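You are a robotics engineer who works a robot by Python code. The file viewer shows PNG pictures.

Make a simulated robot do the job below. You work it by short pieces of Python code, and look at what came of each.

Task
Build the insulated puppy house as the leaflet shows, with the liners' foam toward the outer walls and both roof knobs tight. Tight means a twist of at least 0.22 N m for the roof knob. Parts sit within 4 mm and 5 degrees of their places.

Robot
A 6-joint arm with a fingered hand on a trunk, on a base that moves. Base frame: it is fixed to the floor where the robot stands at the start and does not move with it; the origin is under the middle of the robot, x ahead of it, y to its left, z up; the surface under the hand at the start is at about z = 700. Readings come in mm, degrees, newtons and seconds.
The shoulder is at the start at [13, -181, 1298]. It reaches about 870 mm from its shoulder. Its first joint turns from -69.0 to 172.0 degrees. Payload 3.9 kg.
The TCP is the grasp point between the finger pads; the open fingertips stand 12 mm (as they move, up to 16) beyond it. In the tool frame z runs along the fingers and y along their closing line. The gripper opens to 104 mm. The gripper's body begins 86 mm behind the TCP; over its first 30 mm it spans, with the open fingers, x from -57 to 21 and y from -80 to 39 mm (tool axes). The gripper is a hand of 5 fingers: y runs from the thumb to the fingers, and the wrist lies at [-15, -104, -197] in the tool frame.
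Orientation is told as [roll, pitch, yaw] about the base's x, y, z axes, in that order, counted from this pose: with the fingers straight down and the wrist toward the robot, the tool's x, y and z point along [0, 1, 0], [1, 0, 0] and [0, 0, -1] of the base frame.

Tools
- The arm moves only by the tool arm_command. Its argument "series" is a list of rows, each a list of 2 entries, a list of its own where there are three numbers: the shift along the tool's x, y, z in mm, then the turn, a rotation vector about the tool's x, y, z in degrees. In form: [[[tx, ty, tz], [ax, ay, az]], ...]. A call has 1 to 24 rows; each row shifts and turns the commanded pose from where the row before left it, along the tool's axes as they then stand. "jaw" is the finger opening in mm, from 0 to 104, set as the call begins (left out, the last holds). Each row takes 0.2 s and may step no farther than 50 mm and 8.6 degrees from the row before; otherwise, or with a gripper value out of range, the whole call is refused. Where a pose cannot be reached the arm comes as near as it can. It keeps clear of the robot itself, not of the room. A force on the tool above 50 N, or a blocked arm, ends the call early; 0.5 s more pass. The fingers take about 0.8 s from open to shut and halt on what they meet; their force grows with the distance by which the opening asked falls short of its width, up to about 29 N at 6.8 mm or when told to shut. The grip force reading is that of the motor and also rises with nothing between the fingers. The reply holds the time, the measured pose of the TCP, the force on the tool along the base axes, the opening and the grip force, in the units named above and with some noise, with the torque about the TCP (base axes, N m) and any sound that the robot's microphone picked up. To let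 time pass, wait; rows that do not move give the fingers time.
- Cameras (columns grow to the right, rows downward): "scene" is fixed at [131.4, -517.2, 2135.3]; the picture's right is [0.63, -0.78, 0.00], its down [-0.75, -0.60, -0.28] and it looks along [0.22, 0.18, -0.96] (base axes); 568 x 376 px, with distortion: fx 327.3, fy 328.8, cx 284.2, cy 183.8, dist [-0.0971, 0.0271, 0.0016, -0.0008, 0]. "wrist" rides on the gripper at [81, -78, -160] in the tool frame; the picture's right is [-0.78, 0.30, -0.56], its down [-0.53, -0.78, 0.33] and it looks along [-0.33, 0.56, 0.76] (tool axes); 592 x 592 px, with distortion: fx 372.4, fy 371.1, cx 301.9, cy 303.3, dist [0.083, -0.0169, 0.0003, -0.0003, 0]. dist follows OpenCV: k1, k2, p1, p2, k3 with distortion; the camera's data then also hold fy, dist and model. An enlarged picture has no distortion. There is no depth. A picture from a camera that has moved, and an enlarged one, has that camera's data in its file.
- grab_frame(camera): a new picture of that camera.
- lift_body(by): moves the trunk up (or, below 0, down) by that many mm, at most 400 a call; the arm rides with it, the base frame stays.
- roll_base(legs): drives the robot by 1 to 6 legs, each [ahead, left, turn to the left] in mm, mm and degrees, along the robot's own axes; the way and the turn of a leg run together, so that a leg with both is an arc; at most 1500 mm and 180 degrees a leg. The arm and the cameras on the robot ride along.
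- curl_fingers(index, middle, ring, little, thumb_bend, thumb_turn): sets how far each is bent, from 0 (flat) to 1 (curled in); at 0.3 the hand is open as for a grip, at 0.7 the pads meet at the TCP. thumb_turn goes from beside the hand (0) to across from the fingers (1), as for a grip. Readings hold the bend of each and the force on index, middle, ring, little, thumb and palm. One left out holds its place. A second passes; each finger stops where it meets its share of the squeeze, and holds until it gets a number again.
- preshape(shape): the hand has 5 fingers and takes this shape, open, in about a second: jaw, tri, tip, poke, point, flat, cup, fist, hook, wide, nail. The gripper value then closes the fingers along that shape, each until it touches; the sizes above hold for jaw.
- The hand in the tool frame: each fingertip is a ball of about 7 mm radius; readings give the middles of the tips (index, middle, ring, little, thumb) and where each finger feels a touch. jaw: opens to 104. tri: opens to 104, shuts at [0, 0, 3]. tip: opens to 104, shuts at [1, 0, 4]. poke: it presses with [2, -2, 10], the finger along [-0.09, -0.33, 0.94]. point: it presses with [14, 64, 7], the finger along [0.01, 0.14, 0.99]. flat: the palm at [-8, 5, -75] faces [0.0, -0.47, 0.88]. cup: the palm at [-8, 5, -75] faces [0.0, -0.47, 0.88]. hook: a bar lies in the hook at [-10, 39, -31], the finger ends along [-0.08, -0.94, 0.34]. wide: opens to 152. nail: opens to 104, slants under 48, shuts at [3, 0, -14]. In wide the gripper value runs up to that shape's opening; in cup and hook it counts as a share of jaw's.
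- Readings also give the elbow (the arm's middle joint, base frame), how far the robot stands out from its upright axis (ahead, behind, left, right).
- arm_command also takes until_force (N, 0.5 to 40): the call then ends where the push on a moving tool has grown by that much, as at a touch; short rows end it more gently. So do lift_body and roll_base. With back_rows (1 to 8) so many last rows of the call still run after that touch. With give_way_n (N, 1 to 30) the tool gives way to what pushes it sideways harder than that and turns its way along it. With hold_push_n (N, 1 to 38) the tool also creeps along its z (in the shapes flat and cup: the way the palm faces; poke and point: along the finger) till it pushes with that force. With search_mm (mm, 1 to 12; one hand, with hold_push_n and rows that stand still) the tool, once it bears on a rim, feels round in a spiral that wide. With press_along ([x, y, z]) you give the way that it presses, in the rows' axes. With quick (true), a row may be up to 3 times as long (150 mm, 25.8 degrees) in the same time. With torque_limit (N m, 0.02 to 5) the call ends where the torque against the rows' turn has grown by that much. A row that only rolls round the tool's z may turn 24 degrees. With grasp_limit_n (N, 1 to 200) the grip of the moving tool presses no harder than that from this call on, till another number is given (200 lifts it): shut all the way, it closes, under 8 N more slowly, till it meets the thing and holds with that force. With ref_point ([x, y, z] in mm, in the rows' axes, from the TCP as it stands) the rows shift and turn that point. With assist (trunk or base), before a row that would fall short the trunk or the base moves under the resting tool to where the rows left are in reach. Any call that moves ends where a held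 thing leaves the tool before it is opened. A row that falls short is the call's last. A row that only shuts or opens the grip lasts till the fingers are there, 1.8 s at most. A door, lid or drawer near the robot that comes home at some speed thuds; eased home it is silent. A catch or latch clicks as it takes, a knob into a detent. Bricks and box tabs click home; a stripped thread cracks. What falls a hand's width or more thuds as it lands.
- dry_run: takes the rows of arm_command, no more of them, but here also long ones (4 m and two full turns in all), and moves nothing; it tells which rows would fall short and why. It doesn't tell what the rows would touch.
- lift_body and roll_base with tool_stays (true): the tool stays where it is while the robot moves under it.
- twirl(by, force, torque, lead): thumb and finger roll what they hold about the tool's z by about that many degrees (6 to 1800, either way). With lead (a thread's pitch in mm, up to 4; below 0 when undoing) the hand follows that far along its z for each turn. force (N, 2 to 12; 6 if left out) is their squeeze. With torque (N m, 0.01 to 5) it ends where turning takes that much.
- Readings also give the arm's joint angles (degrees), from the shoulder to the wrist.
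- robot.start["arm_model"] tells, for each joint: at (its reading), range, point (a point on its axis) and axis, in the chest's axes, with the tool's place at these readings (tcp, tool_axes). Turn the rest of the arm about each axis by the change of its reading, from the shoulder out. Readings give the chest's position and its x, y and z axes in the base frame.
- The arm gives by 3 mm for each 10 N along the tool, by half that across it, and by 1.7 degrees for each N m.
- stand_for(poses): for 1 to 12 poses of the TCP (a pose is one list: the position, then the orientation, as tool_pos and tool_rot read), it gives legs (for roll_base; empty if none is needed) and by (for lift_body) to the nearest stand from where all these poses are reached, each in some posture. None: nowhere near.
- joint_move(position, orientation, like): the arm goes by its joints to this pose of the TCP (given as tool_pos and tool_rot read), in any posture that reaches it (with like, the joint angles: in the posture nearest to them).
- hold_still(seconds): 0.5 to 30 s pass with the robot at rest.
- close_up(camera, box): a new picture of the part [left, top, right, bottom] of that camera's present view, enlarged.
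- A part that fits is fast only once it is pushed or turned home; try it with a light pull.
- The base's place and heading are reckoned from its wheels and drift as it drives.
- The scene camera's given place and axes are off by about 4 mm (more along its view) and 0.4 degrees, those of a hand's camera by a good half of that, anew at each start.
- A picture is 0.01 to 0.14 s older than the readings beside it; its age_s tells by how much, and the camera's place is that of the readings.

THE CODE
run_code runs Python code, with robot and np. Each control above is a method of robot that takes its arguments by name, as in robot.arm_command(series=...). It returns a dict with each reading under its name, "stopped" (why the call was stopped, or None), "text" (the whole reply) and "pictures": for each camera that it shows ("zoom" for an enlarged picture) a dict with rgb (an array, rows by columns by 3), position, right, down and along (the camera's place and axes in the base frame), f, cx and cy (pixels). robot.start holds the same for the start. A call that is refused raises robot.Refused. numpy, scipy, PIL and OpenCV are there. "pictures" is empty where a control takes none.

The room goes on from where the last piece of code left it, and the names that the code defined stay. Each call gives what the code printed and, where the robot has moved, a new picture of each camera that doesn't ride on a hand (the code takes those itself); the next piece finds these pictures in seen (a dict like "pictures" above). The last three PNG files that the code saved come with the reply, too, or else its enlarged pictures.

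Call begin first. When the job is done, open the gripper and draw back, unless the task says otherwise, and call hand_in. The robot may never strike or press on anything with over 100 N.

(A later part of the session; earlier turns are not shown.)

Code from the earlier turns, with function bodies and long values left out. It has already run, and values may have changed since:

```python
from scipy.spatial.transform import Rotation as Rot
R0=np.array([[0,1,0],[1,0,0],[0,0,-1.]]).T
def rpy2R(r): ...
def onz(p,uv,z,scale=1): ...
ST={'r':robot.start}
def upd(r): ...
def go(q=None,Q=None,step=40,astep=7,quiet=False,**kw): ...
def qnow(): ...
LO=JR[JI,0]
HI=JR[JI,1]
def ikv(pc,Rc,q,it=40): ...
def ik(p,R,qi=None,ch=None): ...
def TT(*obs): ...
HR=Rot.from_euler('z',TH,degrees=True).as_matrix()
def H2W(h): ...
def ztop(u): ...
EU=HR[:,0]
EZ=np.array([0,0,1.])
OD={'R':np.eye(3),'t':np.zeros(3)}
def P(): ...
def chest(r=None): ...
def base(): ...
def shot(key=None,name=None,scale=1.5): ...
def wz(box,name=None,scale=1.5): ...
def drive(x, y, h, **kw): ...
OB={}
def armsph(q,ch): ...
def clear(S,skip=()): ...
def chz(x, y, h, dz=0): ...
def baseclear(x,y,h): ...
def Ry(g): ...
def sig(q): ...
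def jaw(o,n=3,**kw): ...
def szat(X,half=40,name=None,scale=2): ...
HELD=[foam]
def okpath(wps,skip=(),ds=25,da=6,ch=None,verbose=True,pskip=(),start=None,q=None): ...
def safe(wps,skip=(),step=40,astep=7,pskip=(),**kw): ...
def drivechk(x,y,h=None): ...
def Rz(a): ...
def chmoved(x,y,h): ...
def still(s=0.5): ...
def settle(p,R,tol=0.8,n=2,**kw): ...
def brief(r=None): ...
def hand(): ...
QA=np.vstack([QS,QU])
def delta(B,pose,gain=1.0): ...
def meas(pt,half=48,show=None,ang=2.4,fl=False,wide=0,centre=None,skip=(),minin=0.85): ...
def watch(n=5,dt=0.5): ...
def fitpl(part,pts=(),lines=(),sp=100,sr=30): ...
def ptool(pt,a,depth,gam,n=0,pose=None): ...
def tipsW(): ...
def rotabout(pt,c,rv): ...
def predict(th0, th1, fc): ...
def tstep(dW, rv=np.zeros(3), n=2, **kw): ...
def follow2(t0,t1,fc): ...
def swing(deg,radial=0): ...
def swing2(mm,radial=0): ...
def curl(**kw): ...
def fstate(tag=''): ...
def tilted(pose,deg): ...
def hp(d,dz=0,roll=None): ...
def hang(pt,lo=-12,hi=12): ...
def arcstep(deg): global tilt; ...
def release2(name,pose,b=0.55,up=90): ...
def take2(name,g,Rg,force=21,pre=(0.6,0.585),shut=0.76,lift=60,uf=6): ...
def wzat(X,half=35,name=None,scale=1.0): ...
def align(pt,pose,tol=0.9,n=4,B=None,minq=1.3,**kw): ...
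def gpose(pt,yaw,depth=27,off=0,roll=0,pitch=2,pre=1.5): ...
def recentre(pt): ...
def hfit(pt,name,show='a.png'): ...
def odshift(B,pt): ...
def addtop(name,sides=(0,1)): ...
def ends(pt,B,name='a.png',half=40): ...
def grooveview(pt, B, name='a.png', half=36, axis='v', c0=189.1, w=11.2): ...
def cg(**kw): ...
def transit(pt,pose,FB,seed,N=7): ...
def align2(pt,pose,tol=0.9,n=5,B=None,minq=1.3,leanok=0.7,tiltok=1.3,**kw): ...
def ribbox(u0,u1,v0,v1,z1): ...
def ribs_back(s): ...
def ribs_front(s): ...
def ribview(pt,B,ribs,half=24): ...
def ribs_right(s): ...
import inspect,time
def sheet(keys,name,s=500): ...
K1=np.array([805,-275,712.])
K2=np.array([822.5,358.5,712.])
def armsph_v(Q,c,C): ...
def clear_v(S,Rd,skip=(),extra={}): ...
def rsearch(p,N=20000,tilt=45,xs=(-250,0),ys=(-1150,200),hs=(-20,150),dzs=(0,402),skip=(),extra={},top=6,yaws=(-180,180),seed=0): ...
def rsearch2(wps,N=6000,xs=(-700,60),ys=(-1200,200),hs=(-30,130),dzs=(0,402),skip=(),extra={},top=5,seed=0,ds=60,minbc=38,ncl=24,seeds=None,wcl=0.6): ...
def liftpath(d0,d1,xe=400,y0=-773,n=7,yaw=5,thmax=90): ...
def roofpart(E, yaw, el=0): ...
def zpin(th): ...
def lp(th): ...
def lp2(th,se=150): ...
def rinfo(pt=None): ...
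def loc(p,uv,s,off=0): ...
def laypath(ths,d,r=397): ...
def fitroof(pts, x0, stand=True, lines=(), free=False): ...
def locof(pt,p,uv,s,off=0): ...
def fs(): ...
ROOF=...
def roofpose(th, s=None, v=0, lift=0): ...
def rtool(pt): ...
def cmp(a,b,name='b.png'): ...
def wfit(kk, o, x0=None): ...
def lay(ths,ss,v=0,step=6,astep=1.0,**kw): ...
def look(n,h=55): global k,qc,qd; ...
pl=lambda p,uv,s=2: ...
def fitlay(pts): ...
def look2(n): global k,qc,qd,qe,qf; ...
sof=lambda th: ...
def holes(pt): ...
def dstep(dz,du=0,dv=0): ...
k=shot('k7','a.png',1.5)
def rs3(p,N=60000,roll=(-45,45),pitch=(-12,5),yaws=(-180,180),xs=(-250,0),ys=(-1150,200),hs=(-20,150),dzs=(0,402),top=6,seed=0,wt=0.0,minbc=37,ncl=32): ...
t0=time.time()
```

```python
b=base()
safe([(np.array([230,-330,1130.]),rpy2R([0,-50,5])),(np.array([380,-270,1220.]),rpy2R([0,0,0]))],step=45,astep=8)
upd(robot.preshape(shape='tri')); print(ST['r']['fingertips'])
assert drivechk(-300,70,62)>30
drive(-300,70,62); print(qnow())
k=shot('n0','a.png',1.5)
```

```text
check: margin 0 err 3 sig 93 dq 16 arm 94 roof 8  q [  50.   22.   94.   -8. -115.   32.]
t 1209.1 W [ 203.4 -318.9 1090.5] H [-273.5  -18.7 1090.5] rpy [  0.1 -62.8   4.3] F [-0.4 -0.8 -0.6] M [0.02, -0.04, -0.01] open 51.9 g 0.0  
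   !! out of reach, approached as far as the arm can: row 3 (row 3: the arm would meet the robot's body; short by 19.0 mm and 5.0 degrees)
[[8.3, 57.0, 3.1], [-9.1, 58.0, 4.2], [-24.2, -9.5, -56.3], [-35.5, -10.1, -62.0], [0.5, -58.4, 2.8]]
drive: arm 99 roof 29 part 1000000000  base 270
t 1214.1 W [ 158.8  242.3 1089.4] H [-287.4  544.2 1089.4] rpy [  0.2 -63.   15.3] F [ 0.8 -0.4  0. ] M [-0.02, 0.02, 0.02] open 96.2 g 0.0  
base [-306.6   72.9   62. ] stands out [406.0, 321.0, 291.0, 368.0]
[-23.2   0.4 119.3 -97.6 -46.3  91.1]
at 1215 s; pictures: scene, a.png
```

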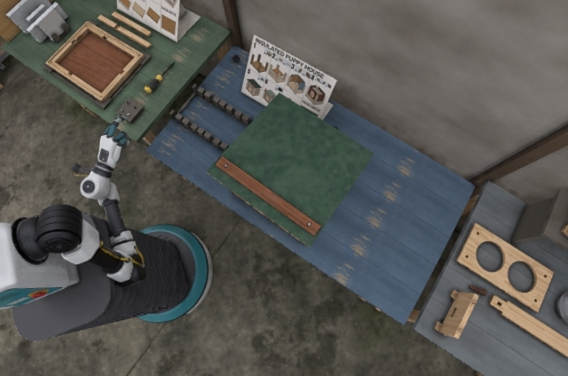

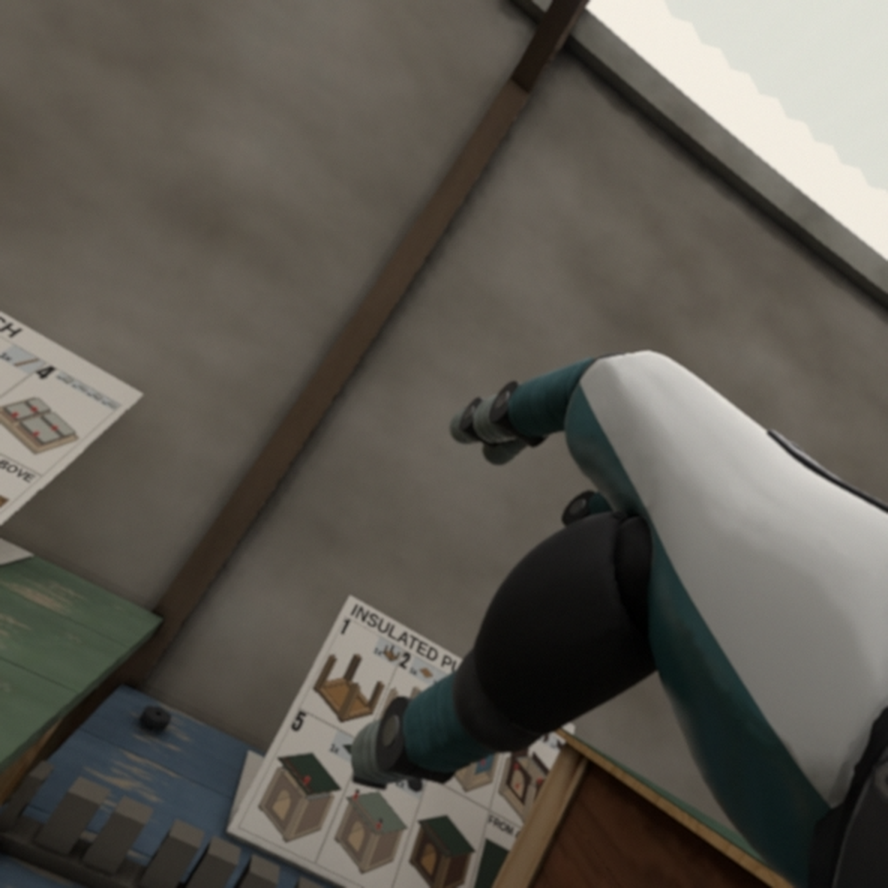

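```python
safe([(np.array([330,270,1130.]),rpy2R([0,-45,13])),(np.array([460,300,1200.]),rpy2R([0,-5,11]))],step=45,astep=8); print(qnow())
upd(robot.lift_body(by=-335)); brief(); print(qnow(),ST['r']['trunk travel left (down, up)'],chest(),ST['r']['stands out'])
k=shot('n1','a.png',1.5)
```

```text
check: margin 24 err 0 sig 105 dq 12 arm 114 roof 7  q [ 55.  33.  70.  -1. -91.  29.]
t 1220.2 W [ 459.1  301.  1199.3] H [  15.6  586.3 1199.3] rpy [-0.1 -4.7 10.9] F [-0.5  0.3  0.4] M [0.0, 0.0, 0.0] open 96.2 g 0.1  
[ 55.   32.3  71.2  -1.7 -92.9  29.1]
t 1225.3 W [459.4 299.8 868.3] H [ 15.9 585.1 868.3] rpy [-0.2 -4.7 10.9] F [ 0.2  0.3 -0.8] M [-0.01, -0.02, -0.01] open 96.2 g 0.1  
[  60.4   46.4   94.6   14.5 -105.5   36.8] [-109.0, 348.0] (array([-276.1,  117.9,  992.5]), array([[ 0.4, -0.9,  0.2],
       [ 0.8,  0.5,  0.3],
       [-0.3,  0. ,  1. ]])) [617.0, 321.0, 291.0, 633.0]
at 1226 s; pictures: scene, a.png
```

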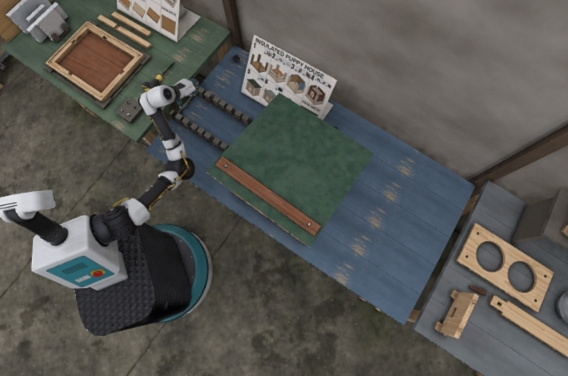

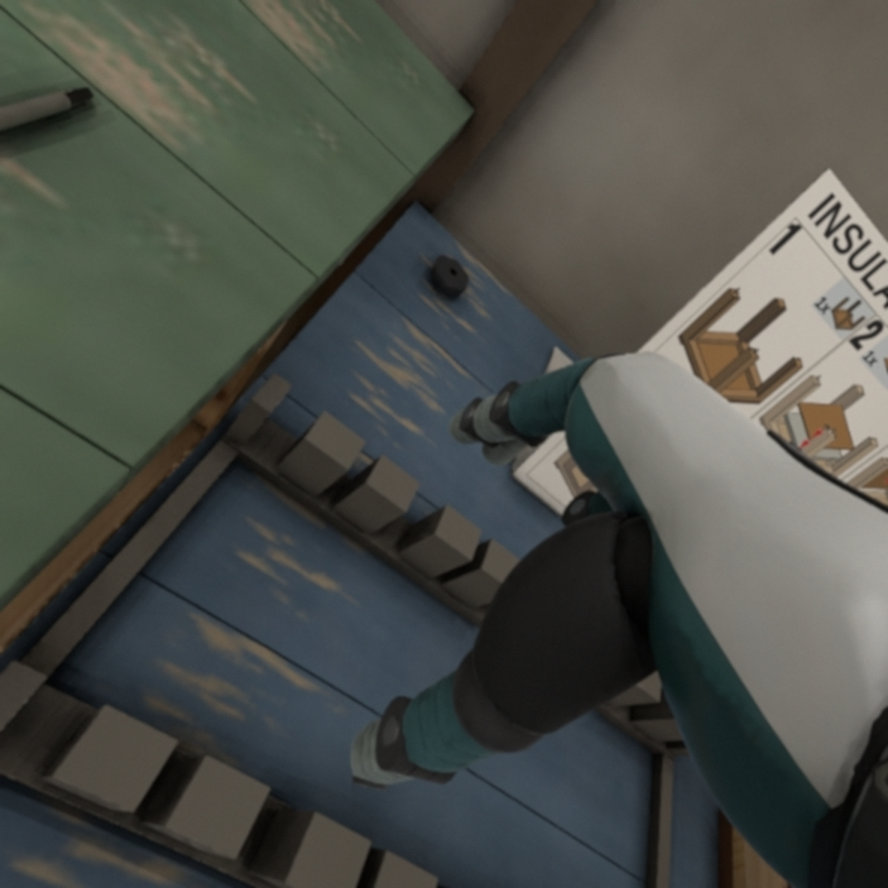

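```python
ST['k']=k; z=wzat(onz(k,(450,273),717,1.5),half=25,name='b.png')
print(onz(k,(451,271),717,1.5))
qk=szat(np.array([822.5,358.5,717]),half=12,name='c.png')
print('rack',[onz(k,uv,zz,1.5).round() for uv,zz in (((275,375),750),((330,412),750),((20,665),750),((105,707),750))])
OB['rack']=(np.array([450,170,726.]),Rz(4),np.array([150,230,26.]))
drivechk(-55,72,62); print(ST['r']['elbow'])
```

```text
[814.1 365.9 717. ]
rack [array([563., 397., 750.]), array([569., 361., 750.]), array([390., 379., 750.]), array([392., 347., 750.])]
drive: arm 5 rack 6 part 1000000000  base 54
[171.6, 132.1, 834.3]
at 1229 s; pictures: b.png, c.png
```

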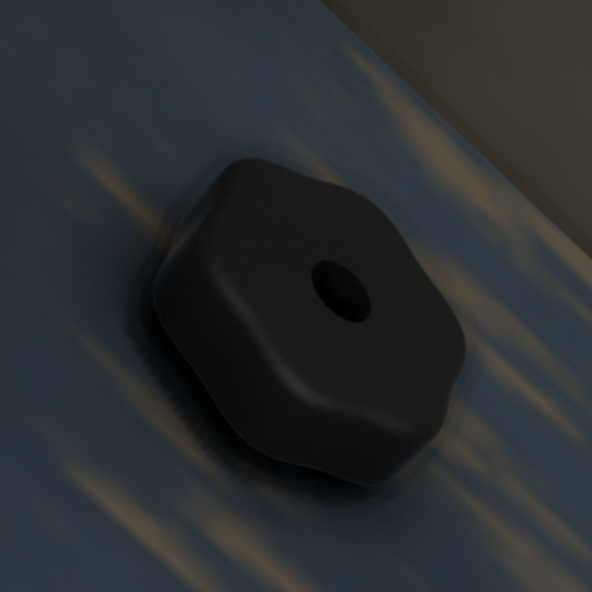

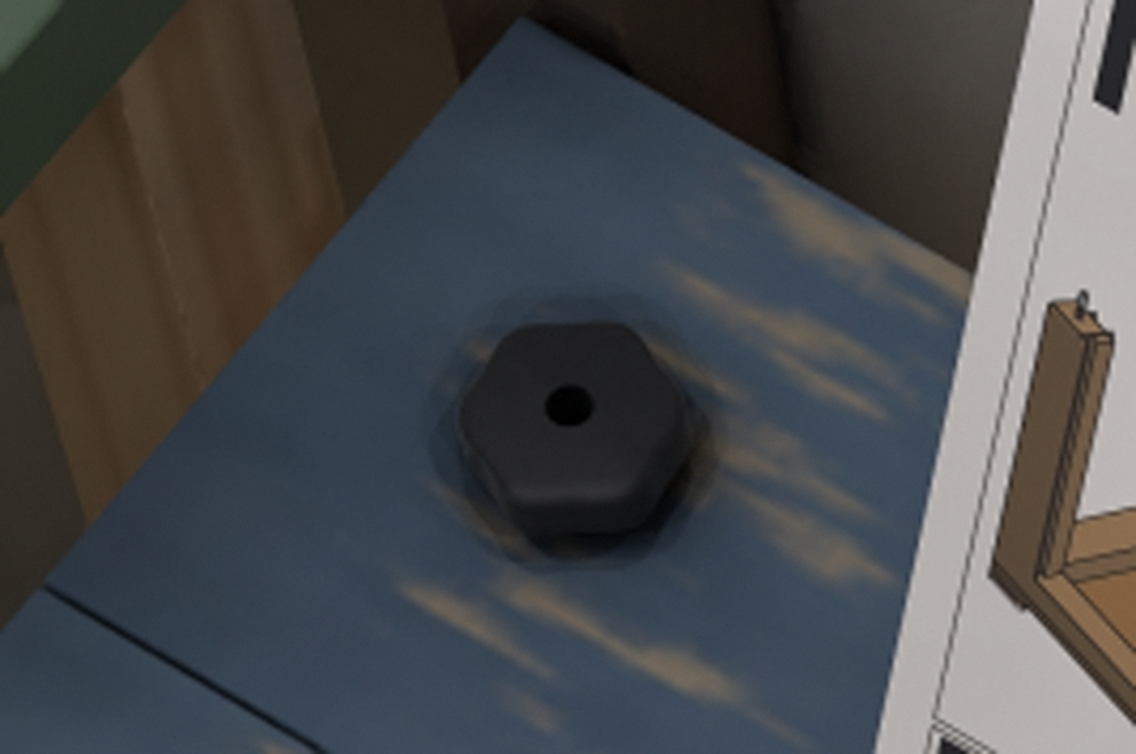

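```python
X=TT((z,(341,290),1),(qk,(569,405),2)); 
for zz in (714,718,722): print(zz,onz(qk,(569,405),zz,2),onz(z,(341,290),zz,1))
cs=np.array([onz(qk,uv,717,2) for uv in ((516,326),(622,322),(684,408),(626,492),(517,494),(460,412))]); c=cs.mean(0); print(c,np.linalg.norm(cs-c,axis=1),np.degrees(np.arctan2(*(cs-c)[:,1::-1].T)))
qr=szat(np.array([470,170,740]),half=50,name='c.png')
print('K2 upright'); rs3(K2,N=30000,roll=(-2,2),pitch=(-2,2),xs=(-120,30),ys=(-50,200),hs=(45,110),dzs=(200,402),yaws=(-30,50),top=8)
```

```text
[824.9 363.3 711.6] [0.2, 0.2]
714 [823.6 361.6 714. ] [821.6 363.4 714. ]
718 [821.7 359.1 718. ] [815.5 363.4 718. ]
722 [819.7 356.6 722. ] [809.4 363.4 722. ]
[821.7 359.  717. ] [20.  19.7 19.9 20.  19.5 19.4] [  69.9   13.9  -51.  -110.1 -167.8  130.4]
K2 upright
reach 13249
[-25.  43.  74. 298.] rpy [ 1.  1. 11.] tilt 1 m41 s52 cl53 green [ 57.  46.  43.  13. -64.  35.]
[-25.  43.  74. 298.] rpy [ 0.  1. 12.] tilt 1 m41 s51 cl52 green [ 58.  45.  43.  12. -64.  34.]
[-52.  93.  67. 395.] rpy [ 0. -1.  6.] tilt 1 m25 s53 cl52 green [-22. 122.  72.  89. -35.  76.]
[-35.  65.  75. 386.] rpy [-0.  0.  4.] tilt 0 m37 s50 cl50 green [-14. 110.  72.  79. -45.  77.]
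[-49.  66.  72. 399.] rpy [ 2. -0.  2.] tilt 2 m31 s52 cl50 green [-18. 116.  70.  86. -41.  79.]
[-35.  65.  75. 386.] rpy [-1. -2.  9.] tilt 2 m40 s50 cl49 green [-11. 107.  74.  72. -45.  75.]
[-25.  43.  74. 298.] rpy [ 2. -0. 11.] tilt 2 m44 s56 cl49 rack [ 55.  46.  46.  14. -64.  37.]
[-48.  80.  73. 379.] rpy [ 2. -0.  2.] tilt 2 m34 s49 cl52 green [-21. 113.  69.  84. -39.  79.]
at 1231 s; pictures: c.png
```

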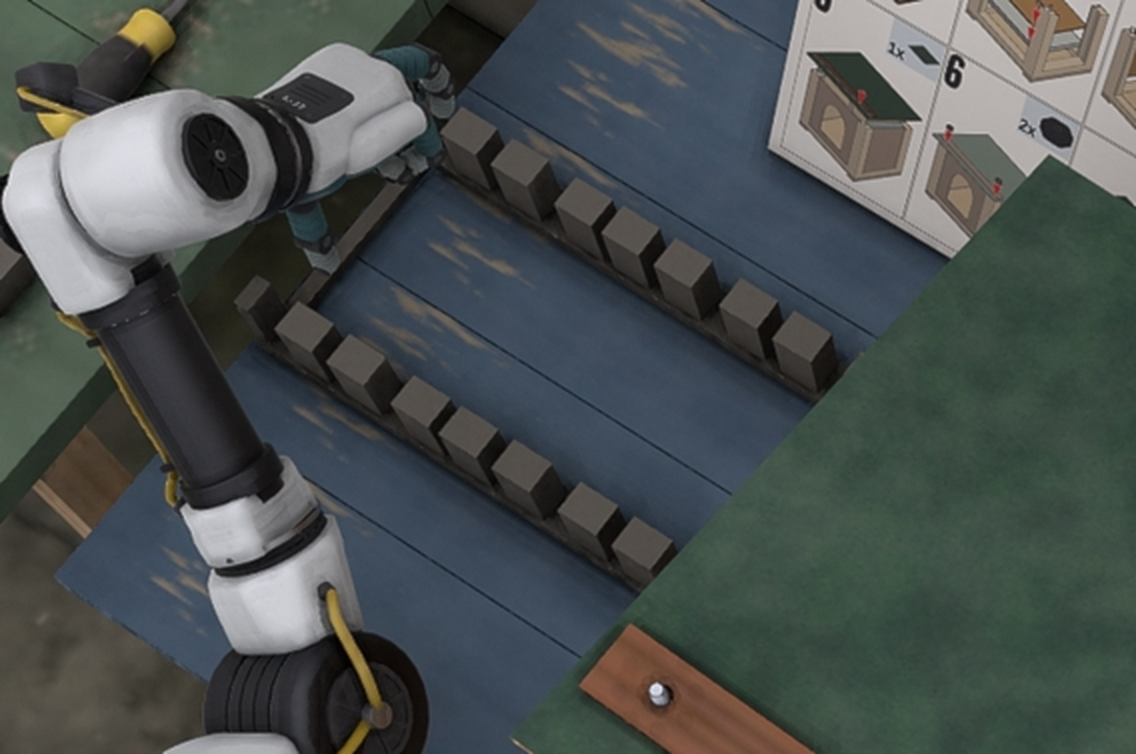

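```python
K2=np.array([823.6,361.6,713.])
for yw in (-20,40):
    print(yw); r=rsearch2([(K2+[-60,0,120],rpy2R([0,0,yw])),(K2+[0,0,70],rpy2R([0,0,yw])),(K2,rpy2R([0,0,yw]))],N=6000,xs=(-120,30),ys=(-80,200),hs=(45,110),dzs=(250,402),top=5,ncl=25,seeds=[[60,45,50,12,-70,35]],ds=40)
```

```text
-20
  13 [-61. 107.  61. 373.] m13 s38 cl24 rack [  86.   31.   57.  -17. -102.   48.] [ 89.  31.  27. -18. -75.  55.]
  12 [-59.  79.  69. 371.] m12 s32 cl27 rack [  82.   42.   58.  -11. -103.   51.] [ 87.  40.  26. -15. -75.  56.]
  12 [-79. 132.  76. 362.] m13 s30 cl28 green [  58.   67.   68.   18. -102.   61.] [ 71.  55.  33.   2. -75.  54.]
  12 [-84. 150.  75. 358.] m14 s30 cl28 green [  55.   68.   69.   21. -101.   62.] [ 71.  55.  33.   3. -73.  53.]
  12 [-57.  80.  71. 356.] m12 s29 cl27 green [  76.   45.   60.   -7. -103.   53.] [ 83.  42.  25. -13. -73.  57.]
40
  7 [-17. -25.  77. 368.] m25 s47 cl12 leaflet [ 66.  60.  74.  37. -90.  16.] [ 68.  54.  49.  33. -70.   3.]
  7 [-27.  28.  72. 342.] m28 s52 cl12 leaflet [ 59.  58.  77.  39. -87.  16.] [ 65.  50.  48.  33. -67.   0.]
  7 [-37.  17.  78. 359.] m36 s19 cl12 leaflet [ 44.  78.  77.  59. -77.  23.] [ 61.  60.  47.  42. -66.   1.]
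  7 [-12. -63.  79. 367.] m25 s37 cl12 leaflet [ 72.  55.  68.  30. -90.  13.] [ 76.  51.  39.  26. -67.   1.]
  7 [-24.  -6.  74. 352.] m26 s46 cl12 leaflet [ 66.  55.  73.  34. -89.  13.] [ 71.  49.  44.  30. -67.  -1.]
at 1231 s; pictures: none, as the robot has not moved
```

```python
upd(robot.preshape(shape='tip')); print(ST['r']['fingertips'],ST['r']['opening'])
Rk=rpy2R([0,0,-10]); FB=(-48,88,64)
print(baseclear(*FB)); ch=chmoved(*FB); q0,e=ik(K2+[-40,0,150],Rk,np.array([80,35,55,-10,-100,45.]),ch); print(q0,e); okpath([(K2+[0,0,70],Rk),(K2,Rk)],ch=ch,start=(K2+[-40,0,150],Rk),q=q0)
b=base(); tgt=np.r_[b[:2],0]+Rz(b[2]-FB[2])@(K2+[-40,0,150]-np.r_[FB[:2],0]); Rt=Rz(b[2]-FB[2])@Rk
safe([(tgt,Rt)]); drivechk(*FB)
```

```text
[[0.1, 58.2, 2.1], [-9.6, -2.4, -44.6], [-23.9, -7.6, -55.0], [-36.2, -8.3, -62.4], [0.0, -58.9, 1.0]] 89.3
39.276429590337386
[ 85.4  34.   51.7 -12.8 -95.   40.8] 0.014612872126632525
  check: margin 20 err 0 sig 40 dq 7 arm 31 green 16  q [ 81.  34.  29. -12. -70.  48.]
  check: margin 10 err 0 sig 80 dq 13 arm 51 rack 8  q [ 85.  34.  52. -13. -95.  41.]
t 1235.3 W [536.2 316.  861.9] H [ 93.4 597.1 861.9] rpy [  0.1   0.2 -12. ] F [ 0.   0.7 -0.6] M [0.01, -0.02, 0.02] open 97.0 g 0.0  
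drive: arm 46 leaflet 26 part 1000000000  base 39
at 1236 s; pictures: scene
```

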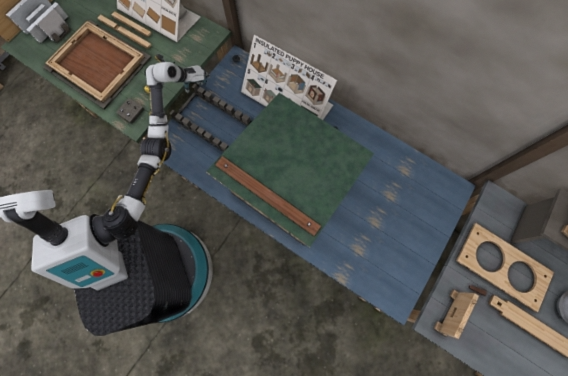

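```python
drive(FB[0]-25,FB[1],FB[2]); still(0.5)
k=shot('n2','a.png',1.5); ST['k']=k; z=wzat(K2,half=40,name='b.png',scale=1.5)
```

```text
t 1240.0 W [755.3 363.7 863.3] H [314.8 632.8 863.3] rpy [ 0.1  0.  -9.9] F [ 0.4  0.1 -0.1] M [0.0, 0.01, -0.02] open 97.0 g 0.1  
base [-71.   88.7  64.1] stands out [654.0, 296.0, 284.0, 692.0]
at 1243 s; pictures: scene, a.png, b.png
```

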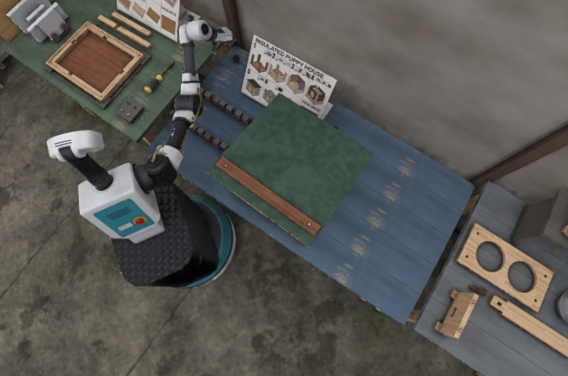

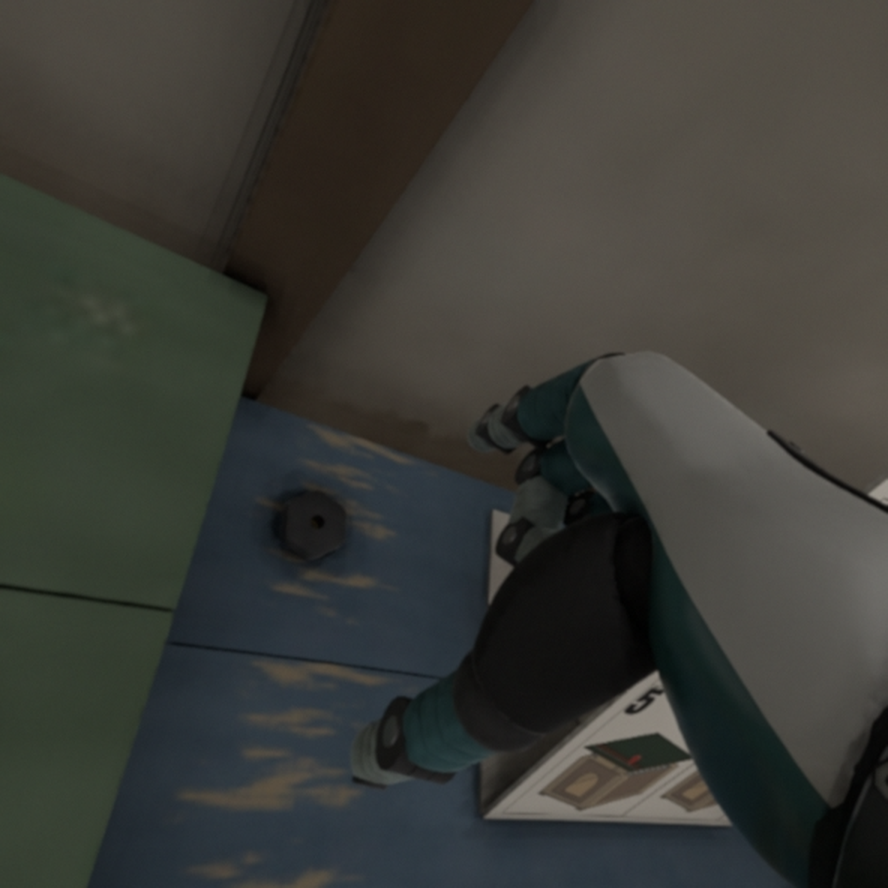

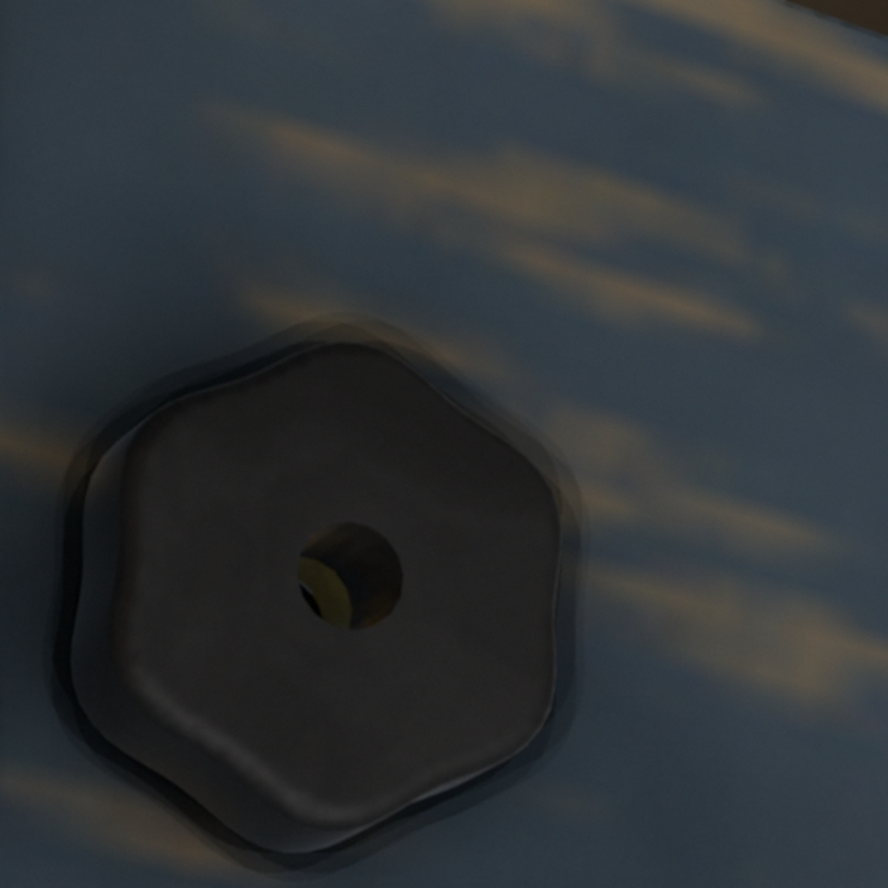

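```python
z1=z; jaw(54); print(ST['r']['fingertips'])
print(onz(z1,(350,576),718,1.5), 'bench corner',onz(k,(241,398),700,1.5),'wall foot',onz(k,(500,487),700,1.5))
safe([(np.array([770,355,790.]),Rk)]); still(0.5)
k=shot('n3','a.png',1.5); ST['k']=k; z2=wzat(onz(z1,(350,576),718,1.5),half=45,name='b.png',scale=1.5)
```

```text
[[0.4, 34.0, 4.0], [-9.2, -3.7, -47.1], [-23.9, -7.6, -55.0], [-37.6, -8.3, -62.1], [0.1, -35.5, 3.0]]
[808.2 367.7 718. ] bench corner [873.2 430.1 700. ] wall foot [894.  230.1 700. ]
  check: margin 20 err 0 sig 77 dq 2 arm 31 rack 8  q [ 77.  36.  51.  -8. -88.  45.]
t 1248.3 W [770.8 354.9 788.6] H [329.9 623.1 788.6] rpy [ 0.1  0.1 -9.9] F [ 0.6  0.3 -0.4] M [0.02, 0.0, 0.01] open 52.9 g 0.1
at 1249 s; pictures: scene, a.png, b.png
```

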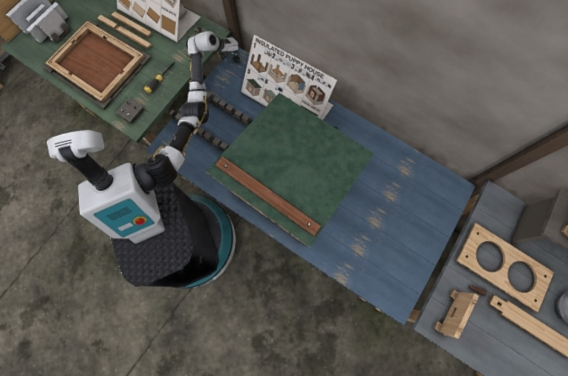

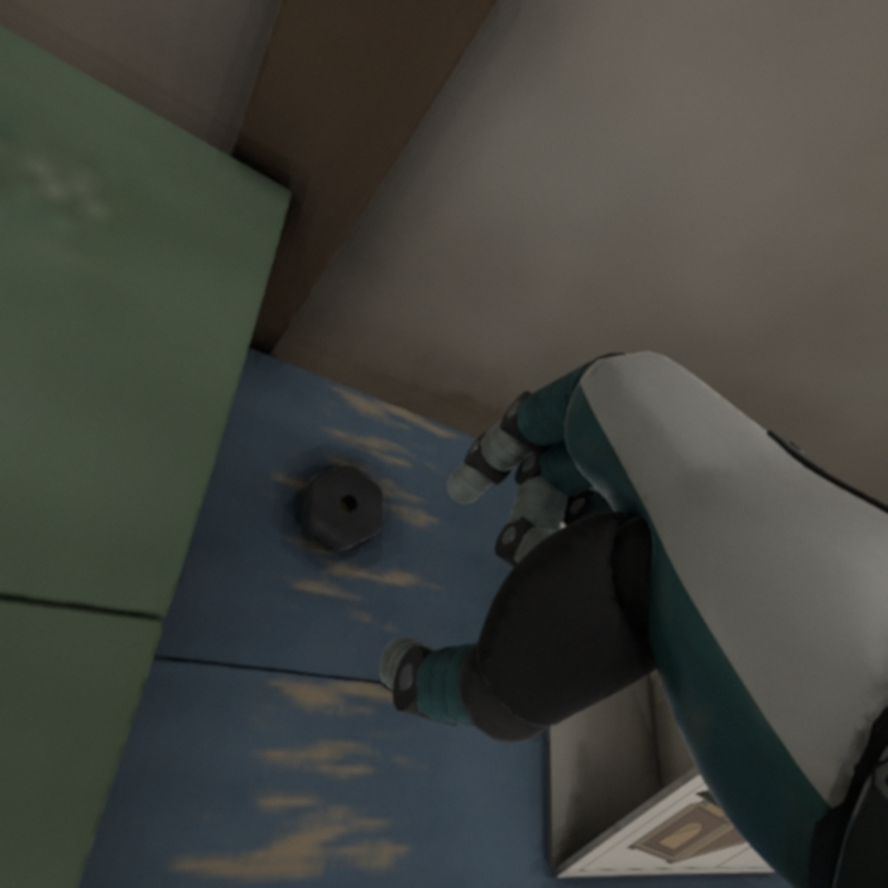

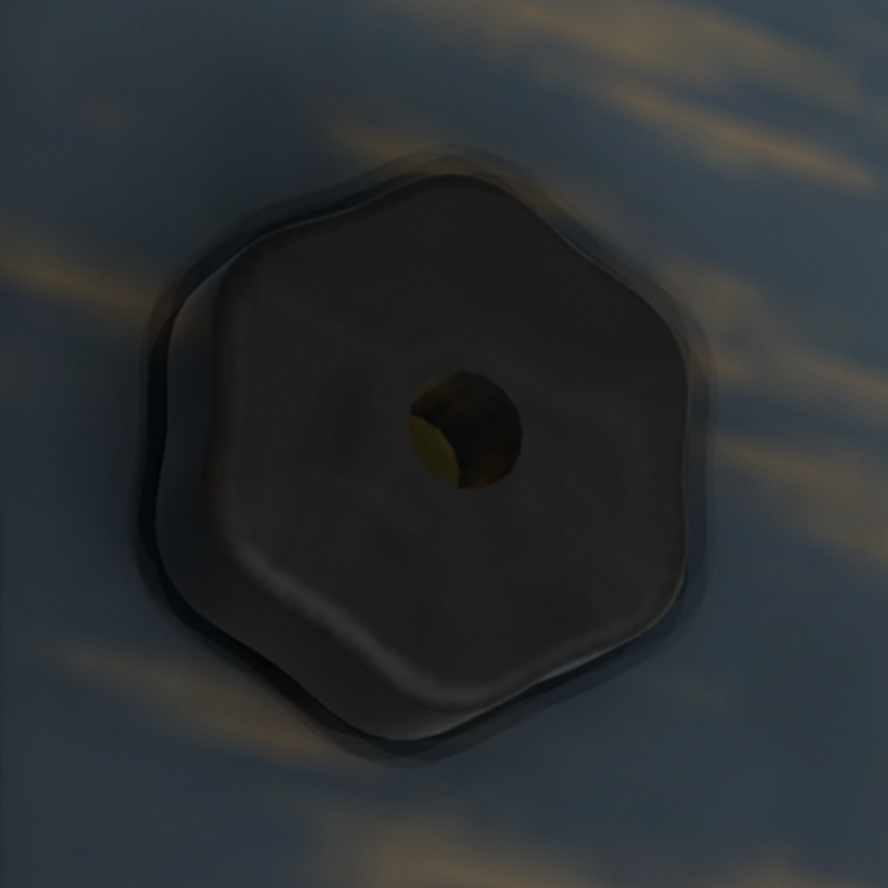

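```python
TT((z1,(350,576),1.5),(z2,(466,430),1.5))
for zz in (712,714,716,718,720):
    c=onz(z2,(466,430),zz,1.5); f=lambda uv,z_:np.linalg.norm((onz(z2,uv,z_,1.5)-c)[:2])
    print(zz,c,'top corners',[round(f(uv,zz-1),1) for uv in ((455,175),(680,335),(676,600))],'bottom corners',[round(f(uv,701),1) for uv in ((400,741),(165,570),(180,305))])
```

```text
[798.8 375.4 743.3] [0.2, 0.2]
712 [812.6 364.7 712. ] top corners [np.float64(20.0), np.float64(20.5), np.float64(20.4)] bottom corners [np.float64(20.4), np.float64(20.3), np.float64(20.6)]
714 [811.7 365.4 714. ] top corners [np.float64(19.8), np.float64(20.3), np.float64(20.2)] bottom corners [np.float64(19.8), np.float64(19.2), np.float64(20.2)]
716 [810.9 366.1 716. ] top corners [np.float64(19.7), np.float64(20.2), np.float64(20.1)] bottom corners [np.float64(19.2), np.float64(18.1), np.float64(19.9)]
718 [810.  366.8 718. ] top corners [np.float64(19.5), np.float64(20.0), np.float64(19.9)] bottom corners [np.float64(18.6), np.float64(17.0), np.float64(19.6)]
720 [809.1 367.5 720. ] top corners [np.float64(19.3), np.float64(19.8), np.float64(19.7)] bottom corners [np.float64(18.1), np.float64(15.9), np.float64(19.3)]
at 1249 s; pictures: none, as the robot has not moved
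```

```python
c=onz(z2,(466,430),713,1.5); OD['t']=OD['t']+np.r_[(K2-c)[:2],0]; print(base(),baseclear(*base()))
Rk=rpy2R([0,0,-13])
assert okpath([(K2+[0,0,25],Rk),(K2-[0,0,2],Rk)])
safe([(K2+[-8,0,50],Rk),(K2+[0,0,22],Rk)],step=20); settle(K2+[0,0,22],Rk); still(0.5); brief()
k=shot('n4','a.png',1.5); ST['k']=k; z2=wzat(K2,half=55,name='b.png',scale=1.5)
```

```text
[-59.7  85.1  64.1] 50.48612297431322
  check: margin 0 err 42 sig 7 dq 27 arm 24 green 28  q [ 83.  33.  26. -13. -69.  49.]
Traceback (most recent call last):
  File "code308", line 3, in <module>
    assert okpath([(K2+[0,0,25],Rk),(K2-[0,0,2],Rk)])
           ~~~~~~^^^^^^^^^^^^^^^^^^^^^^^^^^^^^^^^^^^^
AssertionError
at 1249 s; pictures: none, as the robot has not moved
```

```python
b=base()
for dx,dy in ((10,0),(14,-5),(18,-10),(25,-20),(5,10)):
  for yw in (-13,-5):
    ch=chmoved(b[0]+dx,b[1]+dy,b[2]); q0,e=ik(K2-[0,0,2],rpy2R([0,0,yw]),np.array([81,34,32,-12,-70,48.]),ch); print(dx,dy,yw,'bc %.0f'%baseclear(b[0]+dx,b[1]+dy,b[2]),q0,'%.1f'%e,sig(q0),clear(armsph(q0,ch)[:32]))
```

```text
10 0 -13 bc 42 [ 88.9  32.7  15.  -18.4 -63.9  52.8] 0.0 [14.4] (26.770962972432017, 'green', 16)
10 0 -5 bc 42 [ 81.6  34.4  27.9  -9.7 -66.8  43. ] 0.0 [35.8] (32.50376933414677, 'green', 16)
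14 -5 -13 bc 42 [ 87.2  32.2  18.2 -17.7 -65.7  52.9] 0.0 [20.5] (26.730133031078935, 'green', 16)
14 -5 -5 bc 42 [ 80.9  33.9  29.4  -9.7 -67.8  43.5] 0.0 [39.] (32.33665740161419, 'green', 16)
18 -10 -13 bc 42 [ 86.   31.7  20.5 -17.4 -67.1  53.2] 0.0 [24.9] (26.638642658109447, 'green', 16)
18 -10 -5 bc 42 [ 80.2  33.4  30.7  -9.9 -68.7  44. ] 0.0 [41.7] (32.17253121264558, 'green', 16)
25 -20 -13 bc 42 [ 85.1  30.7  22.6 -17.6 -68.7  53.9] 0.0 [29.3] (26.38417473404445, 'green', 16)
25 -20 -5 bc 42 [ 79.7  32.4  32.2 -10.5 -69.9  44.9] 0.0 [45.] (31.87994257792569, 'green', 16)
5 10 -13 bc 41 [ 88.8  33.6  14.9 -17.7 -63.4  51.9] 0.0 [13.8] (27.109649473569235, 'green', 16)
5 10 -5 bc 41 [ 81.4  35.4  27.7  -8.8 -66.4  42.1] 0.0 [34.9] (32.81276104632022, 'green', 16)
at 1249 s; pictures: none, as the robot has not moved
```

```python
safe([(P()+[-15,10,10],None)],quiet=True)
drive(b[0]+22,b[1]-16,b[2]); Rk=rpy2R([0,0,-8])
assert okpath([(K2+[0,0,25],Rk),(K2-[0,0,2],Rk)])
safe([(K2+[-8,0,50],Rk),(K2+[0,0,26],Rk)],step=20); still(0.5); brief()
k=shot('n4','a.png',1.5); ST['k']=k; z2=wzat(K2,half=55,name='b.png',scale=1.5)
```

```text
check: margin 24 err 0 sig 76 dq 4 arm 27 rack 8  q [ 76.  35.  55.  -9. -91.  45.]
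t 1251.0 W [789.  343.8 798.4] H [347.4 611.  798.4] rpy [ 0.1  0.  -9.9] F [-0.3  2.  -0.4] M [0.03, 0.01, -0.03] open 52.9 g 0.1  
base [-38.9  67.6  64.2] stands out [647.0, 295.0, 295.0, 676.0]
  check: margin 23 err 0 sig 38 dq 11 arm 26 rack 8  q [ 82.  32.  28. -13. -69.  48.]
  check: margin 23 err 0 sig 43 dq 10 arm 26 rack 8  q [ 83.  32.  31. -13. -73.  46.]
t 1252.4 W [825.9 361.6 740. ] H [385.2 626.8 740. ] rpy [-0.1  0.  -8.1] F [-0.1 -0.3  0.5] M [-0.03, -0.04, 0.02] open 52.9 g 0.0  
t 1252.9 W [823.6 363.2 739.3] H [382.9 628.6 739.3] rpy [-0.1  0.  -8.1] F [-0.2  0.1 -0.1] M [-0.01, -0.02, -0.01] open 52.9 g 0.1  
   !! mean force: [0.23, 0.22, -0.06]
at 1253 s; pictures: scene, a.png, b.png
```

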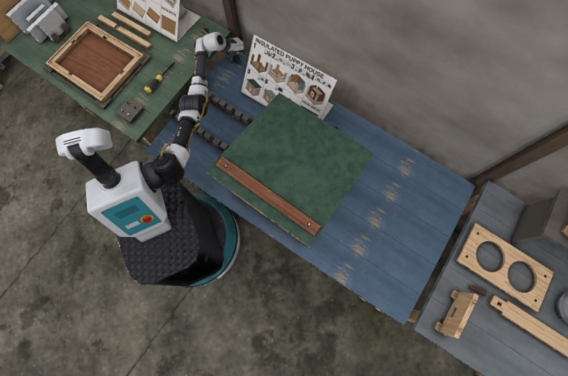

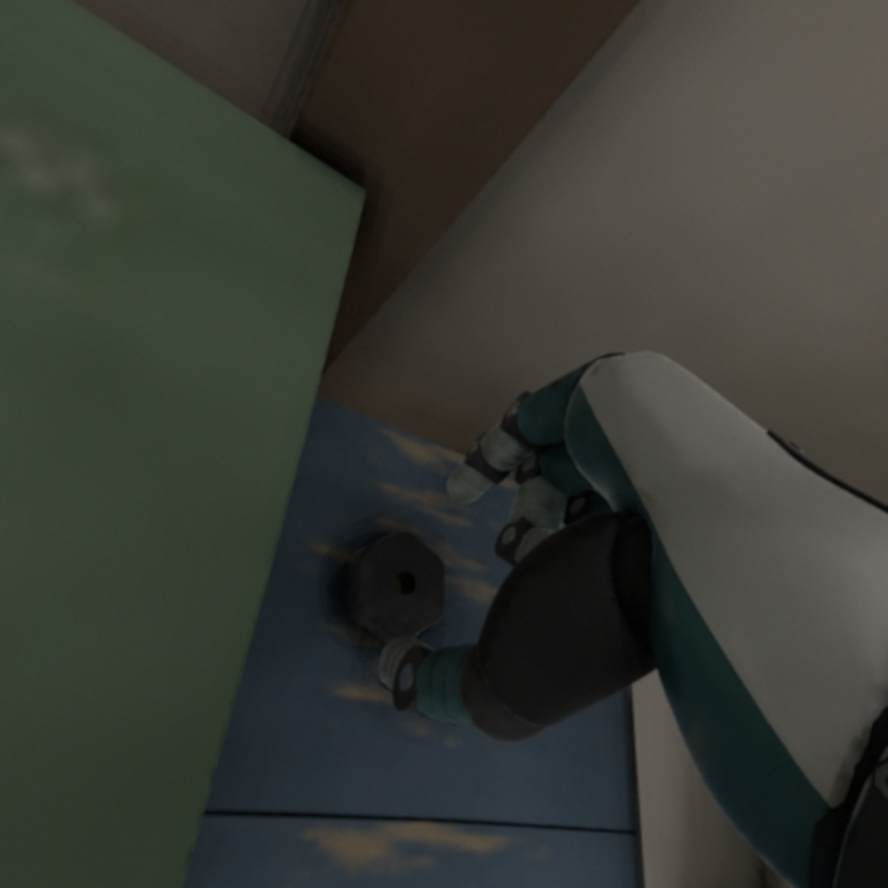

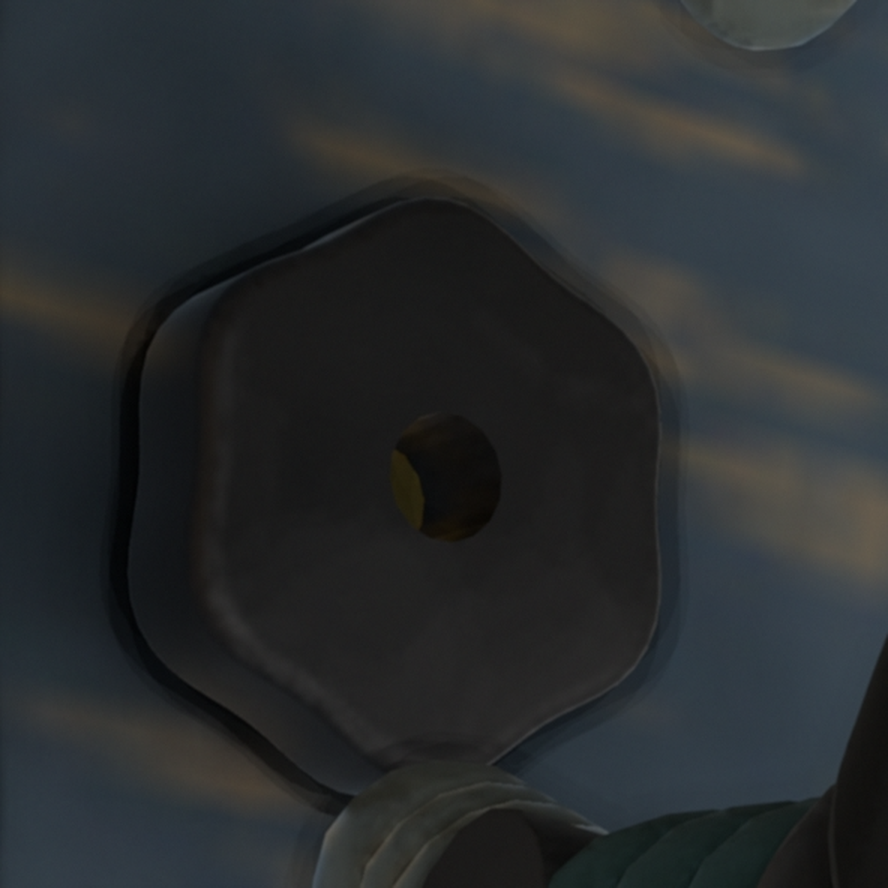

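```python
c=onz(z2,(445,477),713,1.5); print(c, P(), [round(np.linalg.norm((onz(z2,uv,701,1.5)-c)[:2]),1) for uv in ((140,640),(152,330))],[round(np.linalg.norm((onz(z2,uv,712,1.5)-c)[:2]),1) for uv in ((432,198),(645,350),(645,655))])
g=np.r_[c[:2],0]-Rk@np.array([0.3,-0.7,0]); g[2]=722
go(g,Rk,step=8); settle(g,Rk)
r=go(g-[0,0,16],Rk,step=3,until_force=2.5); still(0.5); print(P(),tipsW()[[0,4]],ST['r']['mean force'],ST['r']['finger forces'])
k=shot('n5','a.png',1.5)
```

```text
[822.1 361.2 713. ] [823.6 363.2 739.3] [np.float64(20.0), np.float64(20.4)] [np.float64(20.2), np.float64(20.7), np.float64(20.4)]
t 1254.4 W [824.6 360.1 722.5] H [383.8 625.4 722.5] rpy [-0.2  0.  -8.2] F [0.4 0.3 0. ] M [0.01, 0.01, -0.01] open 52.9 g 0.1  
t 1257.4 W [822.8 361.1 711.5] H [382.1 626.5 711.5] rpy [ 0.1 -0.1 -8.1] F [-0.6  0.5  1.3] M [0.0, -0.08, 0.02] open 53.2 g 0.0 STOP: stopped in row 6: the force on the tool changed by as much as was asked; the commanded pose now lies on the row's line, as far along as the tool got
[822.7 361.1 711.5] [[856.4 356.7 707.6]
 [787.6 366.2 708.4]] [-0.02, 0.22, 1.41] [1.4, 0.0, 0.0, 0.0, 0.1, 0.0]
at 1258 s; pictures: scene, a.png
```

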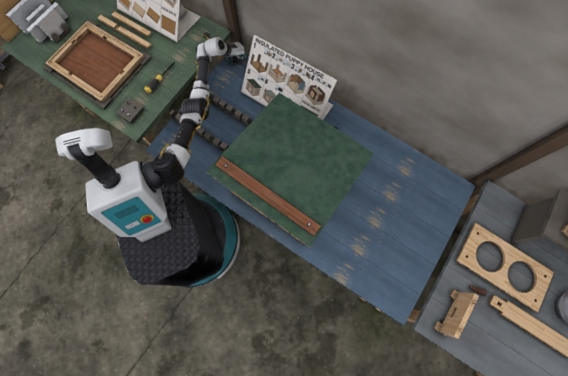

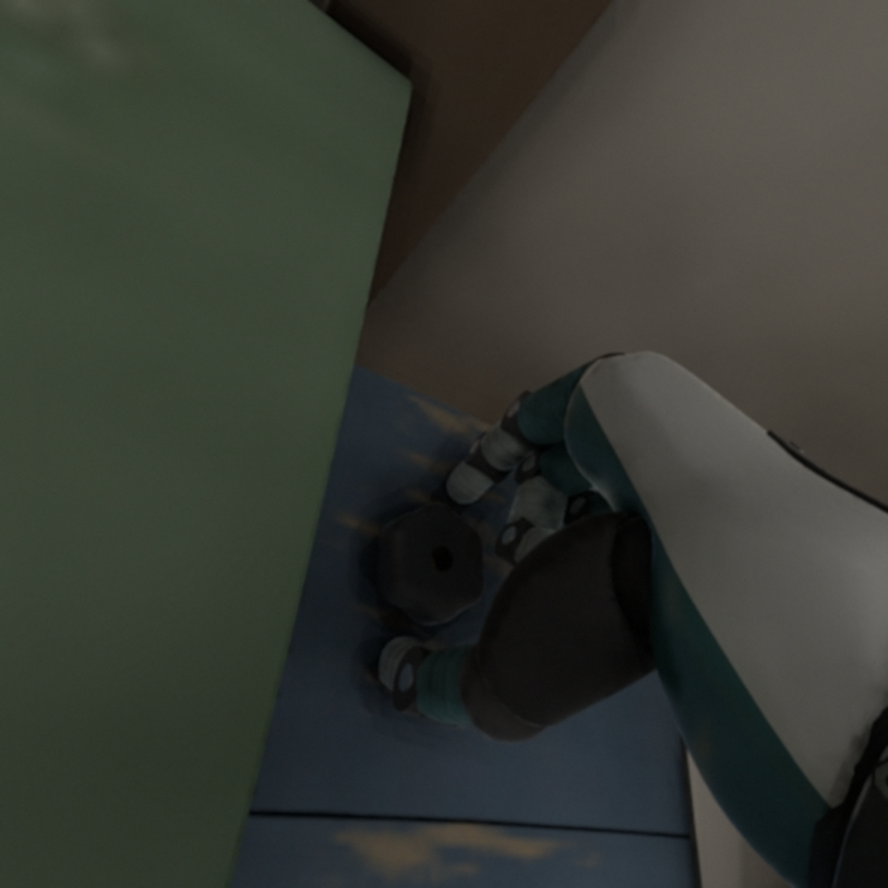

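```python
tstep([0,0,1.2],n=1)
r=upd(robot.arm_command(series=[[[0,0,0],[0,0,0]]]*6,jaw=0,grasp_limit_n=8)); still(0.6); hand(); print(ST['r']['fingertips'],P()); zg=P()[2]
k=shot('n6'); ST['k']=k; z3=wzat(K2,half=60,name='a.png',scale=1.5)
tstep([0,0,30],n=5); hand()
k=shot('n7'); ST['k']=k; z4=wzat(P(),half=60,name='b.png',scale=1.5)
```

```text
H [380.9 624.9 711.5] F(H) [-0.2 -0.8  0.7] ff [0.1, 0.0, 0.0, 0.0, 0.0, 0.0] 
  open 31.9 g 8.3 ff [7.2, 0.1, 0.1, 0.0, 7.7, 0.0] touch [[2.1, 17.9, 5.1], None, None, None, [1.0, -19.1, 3.3]]
[[-0.5, 22.7, 4.4], [-8.6, -1.3, -58.6], [-25.1, -4.8, -65.9], [-37.2, -5.8, -71.2], [0.1, -25.1, 3.0]] [821.8 359.4 711.9]
  H [380.7 625.2 741.8] F(H) [-0.3 -0.1 -0.1] ff [7.0, 0.0, 0.0, 0.0, 7.5, 0.1] 
  open 32.0 g 8.7 ff [7.0, 0.0, 0.0, 0.0, 7.5, 0.1] touch [[2.6, 17.8, 4.2], None, None, None, [0.9, -18.9, 2.9]]
at 1263 s; pictures: scene, a.png, b.png
```

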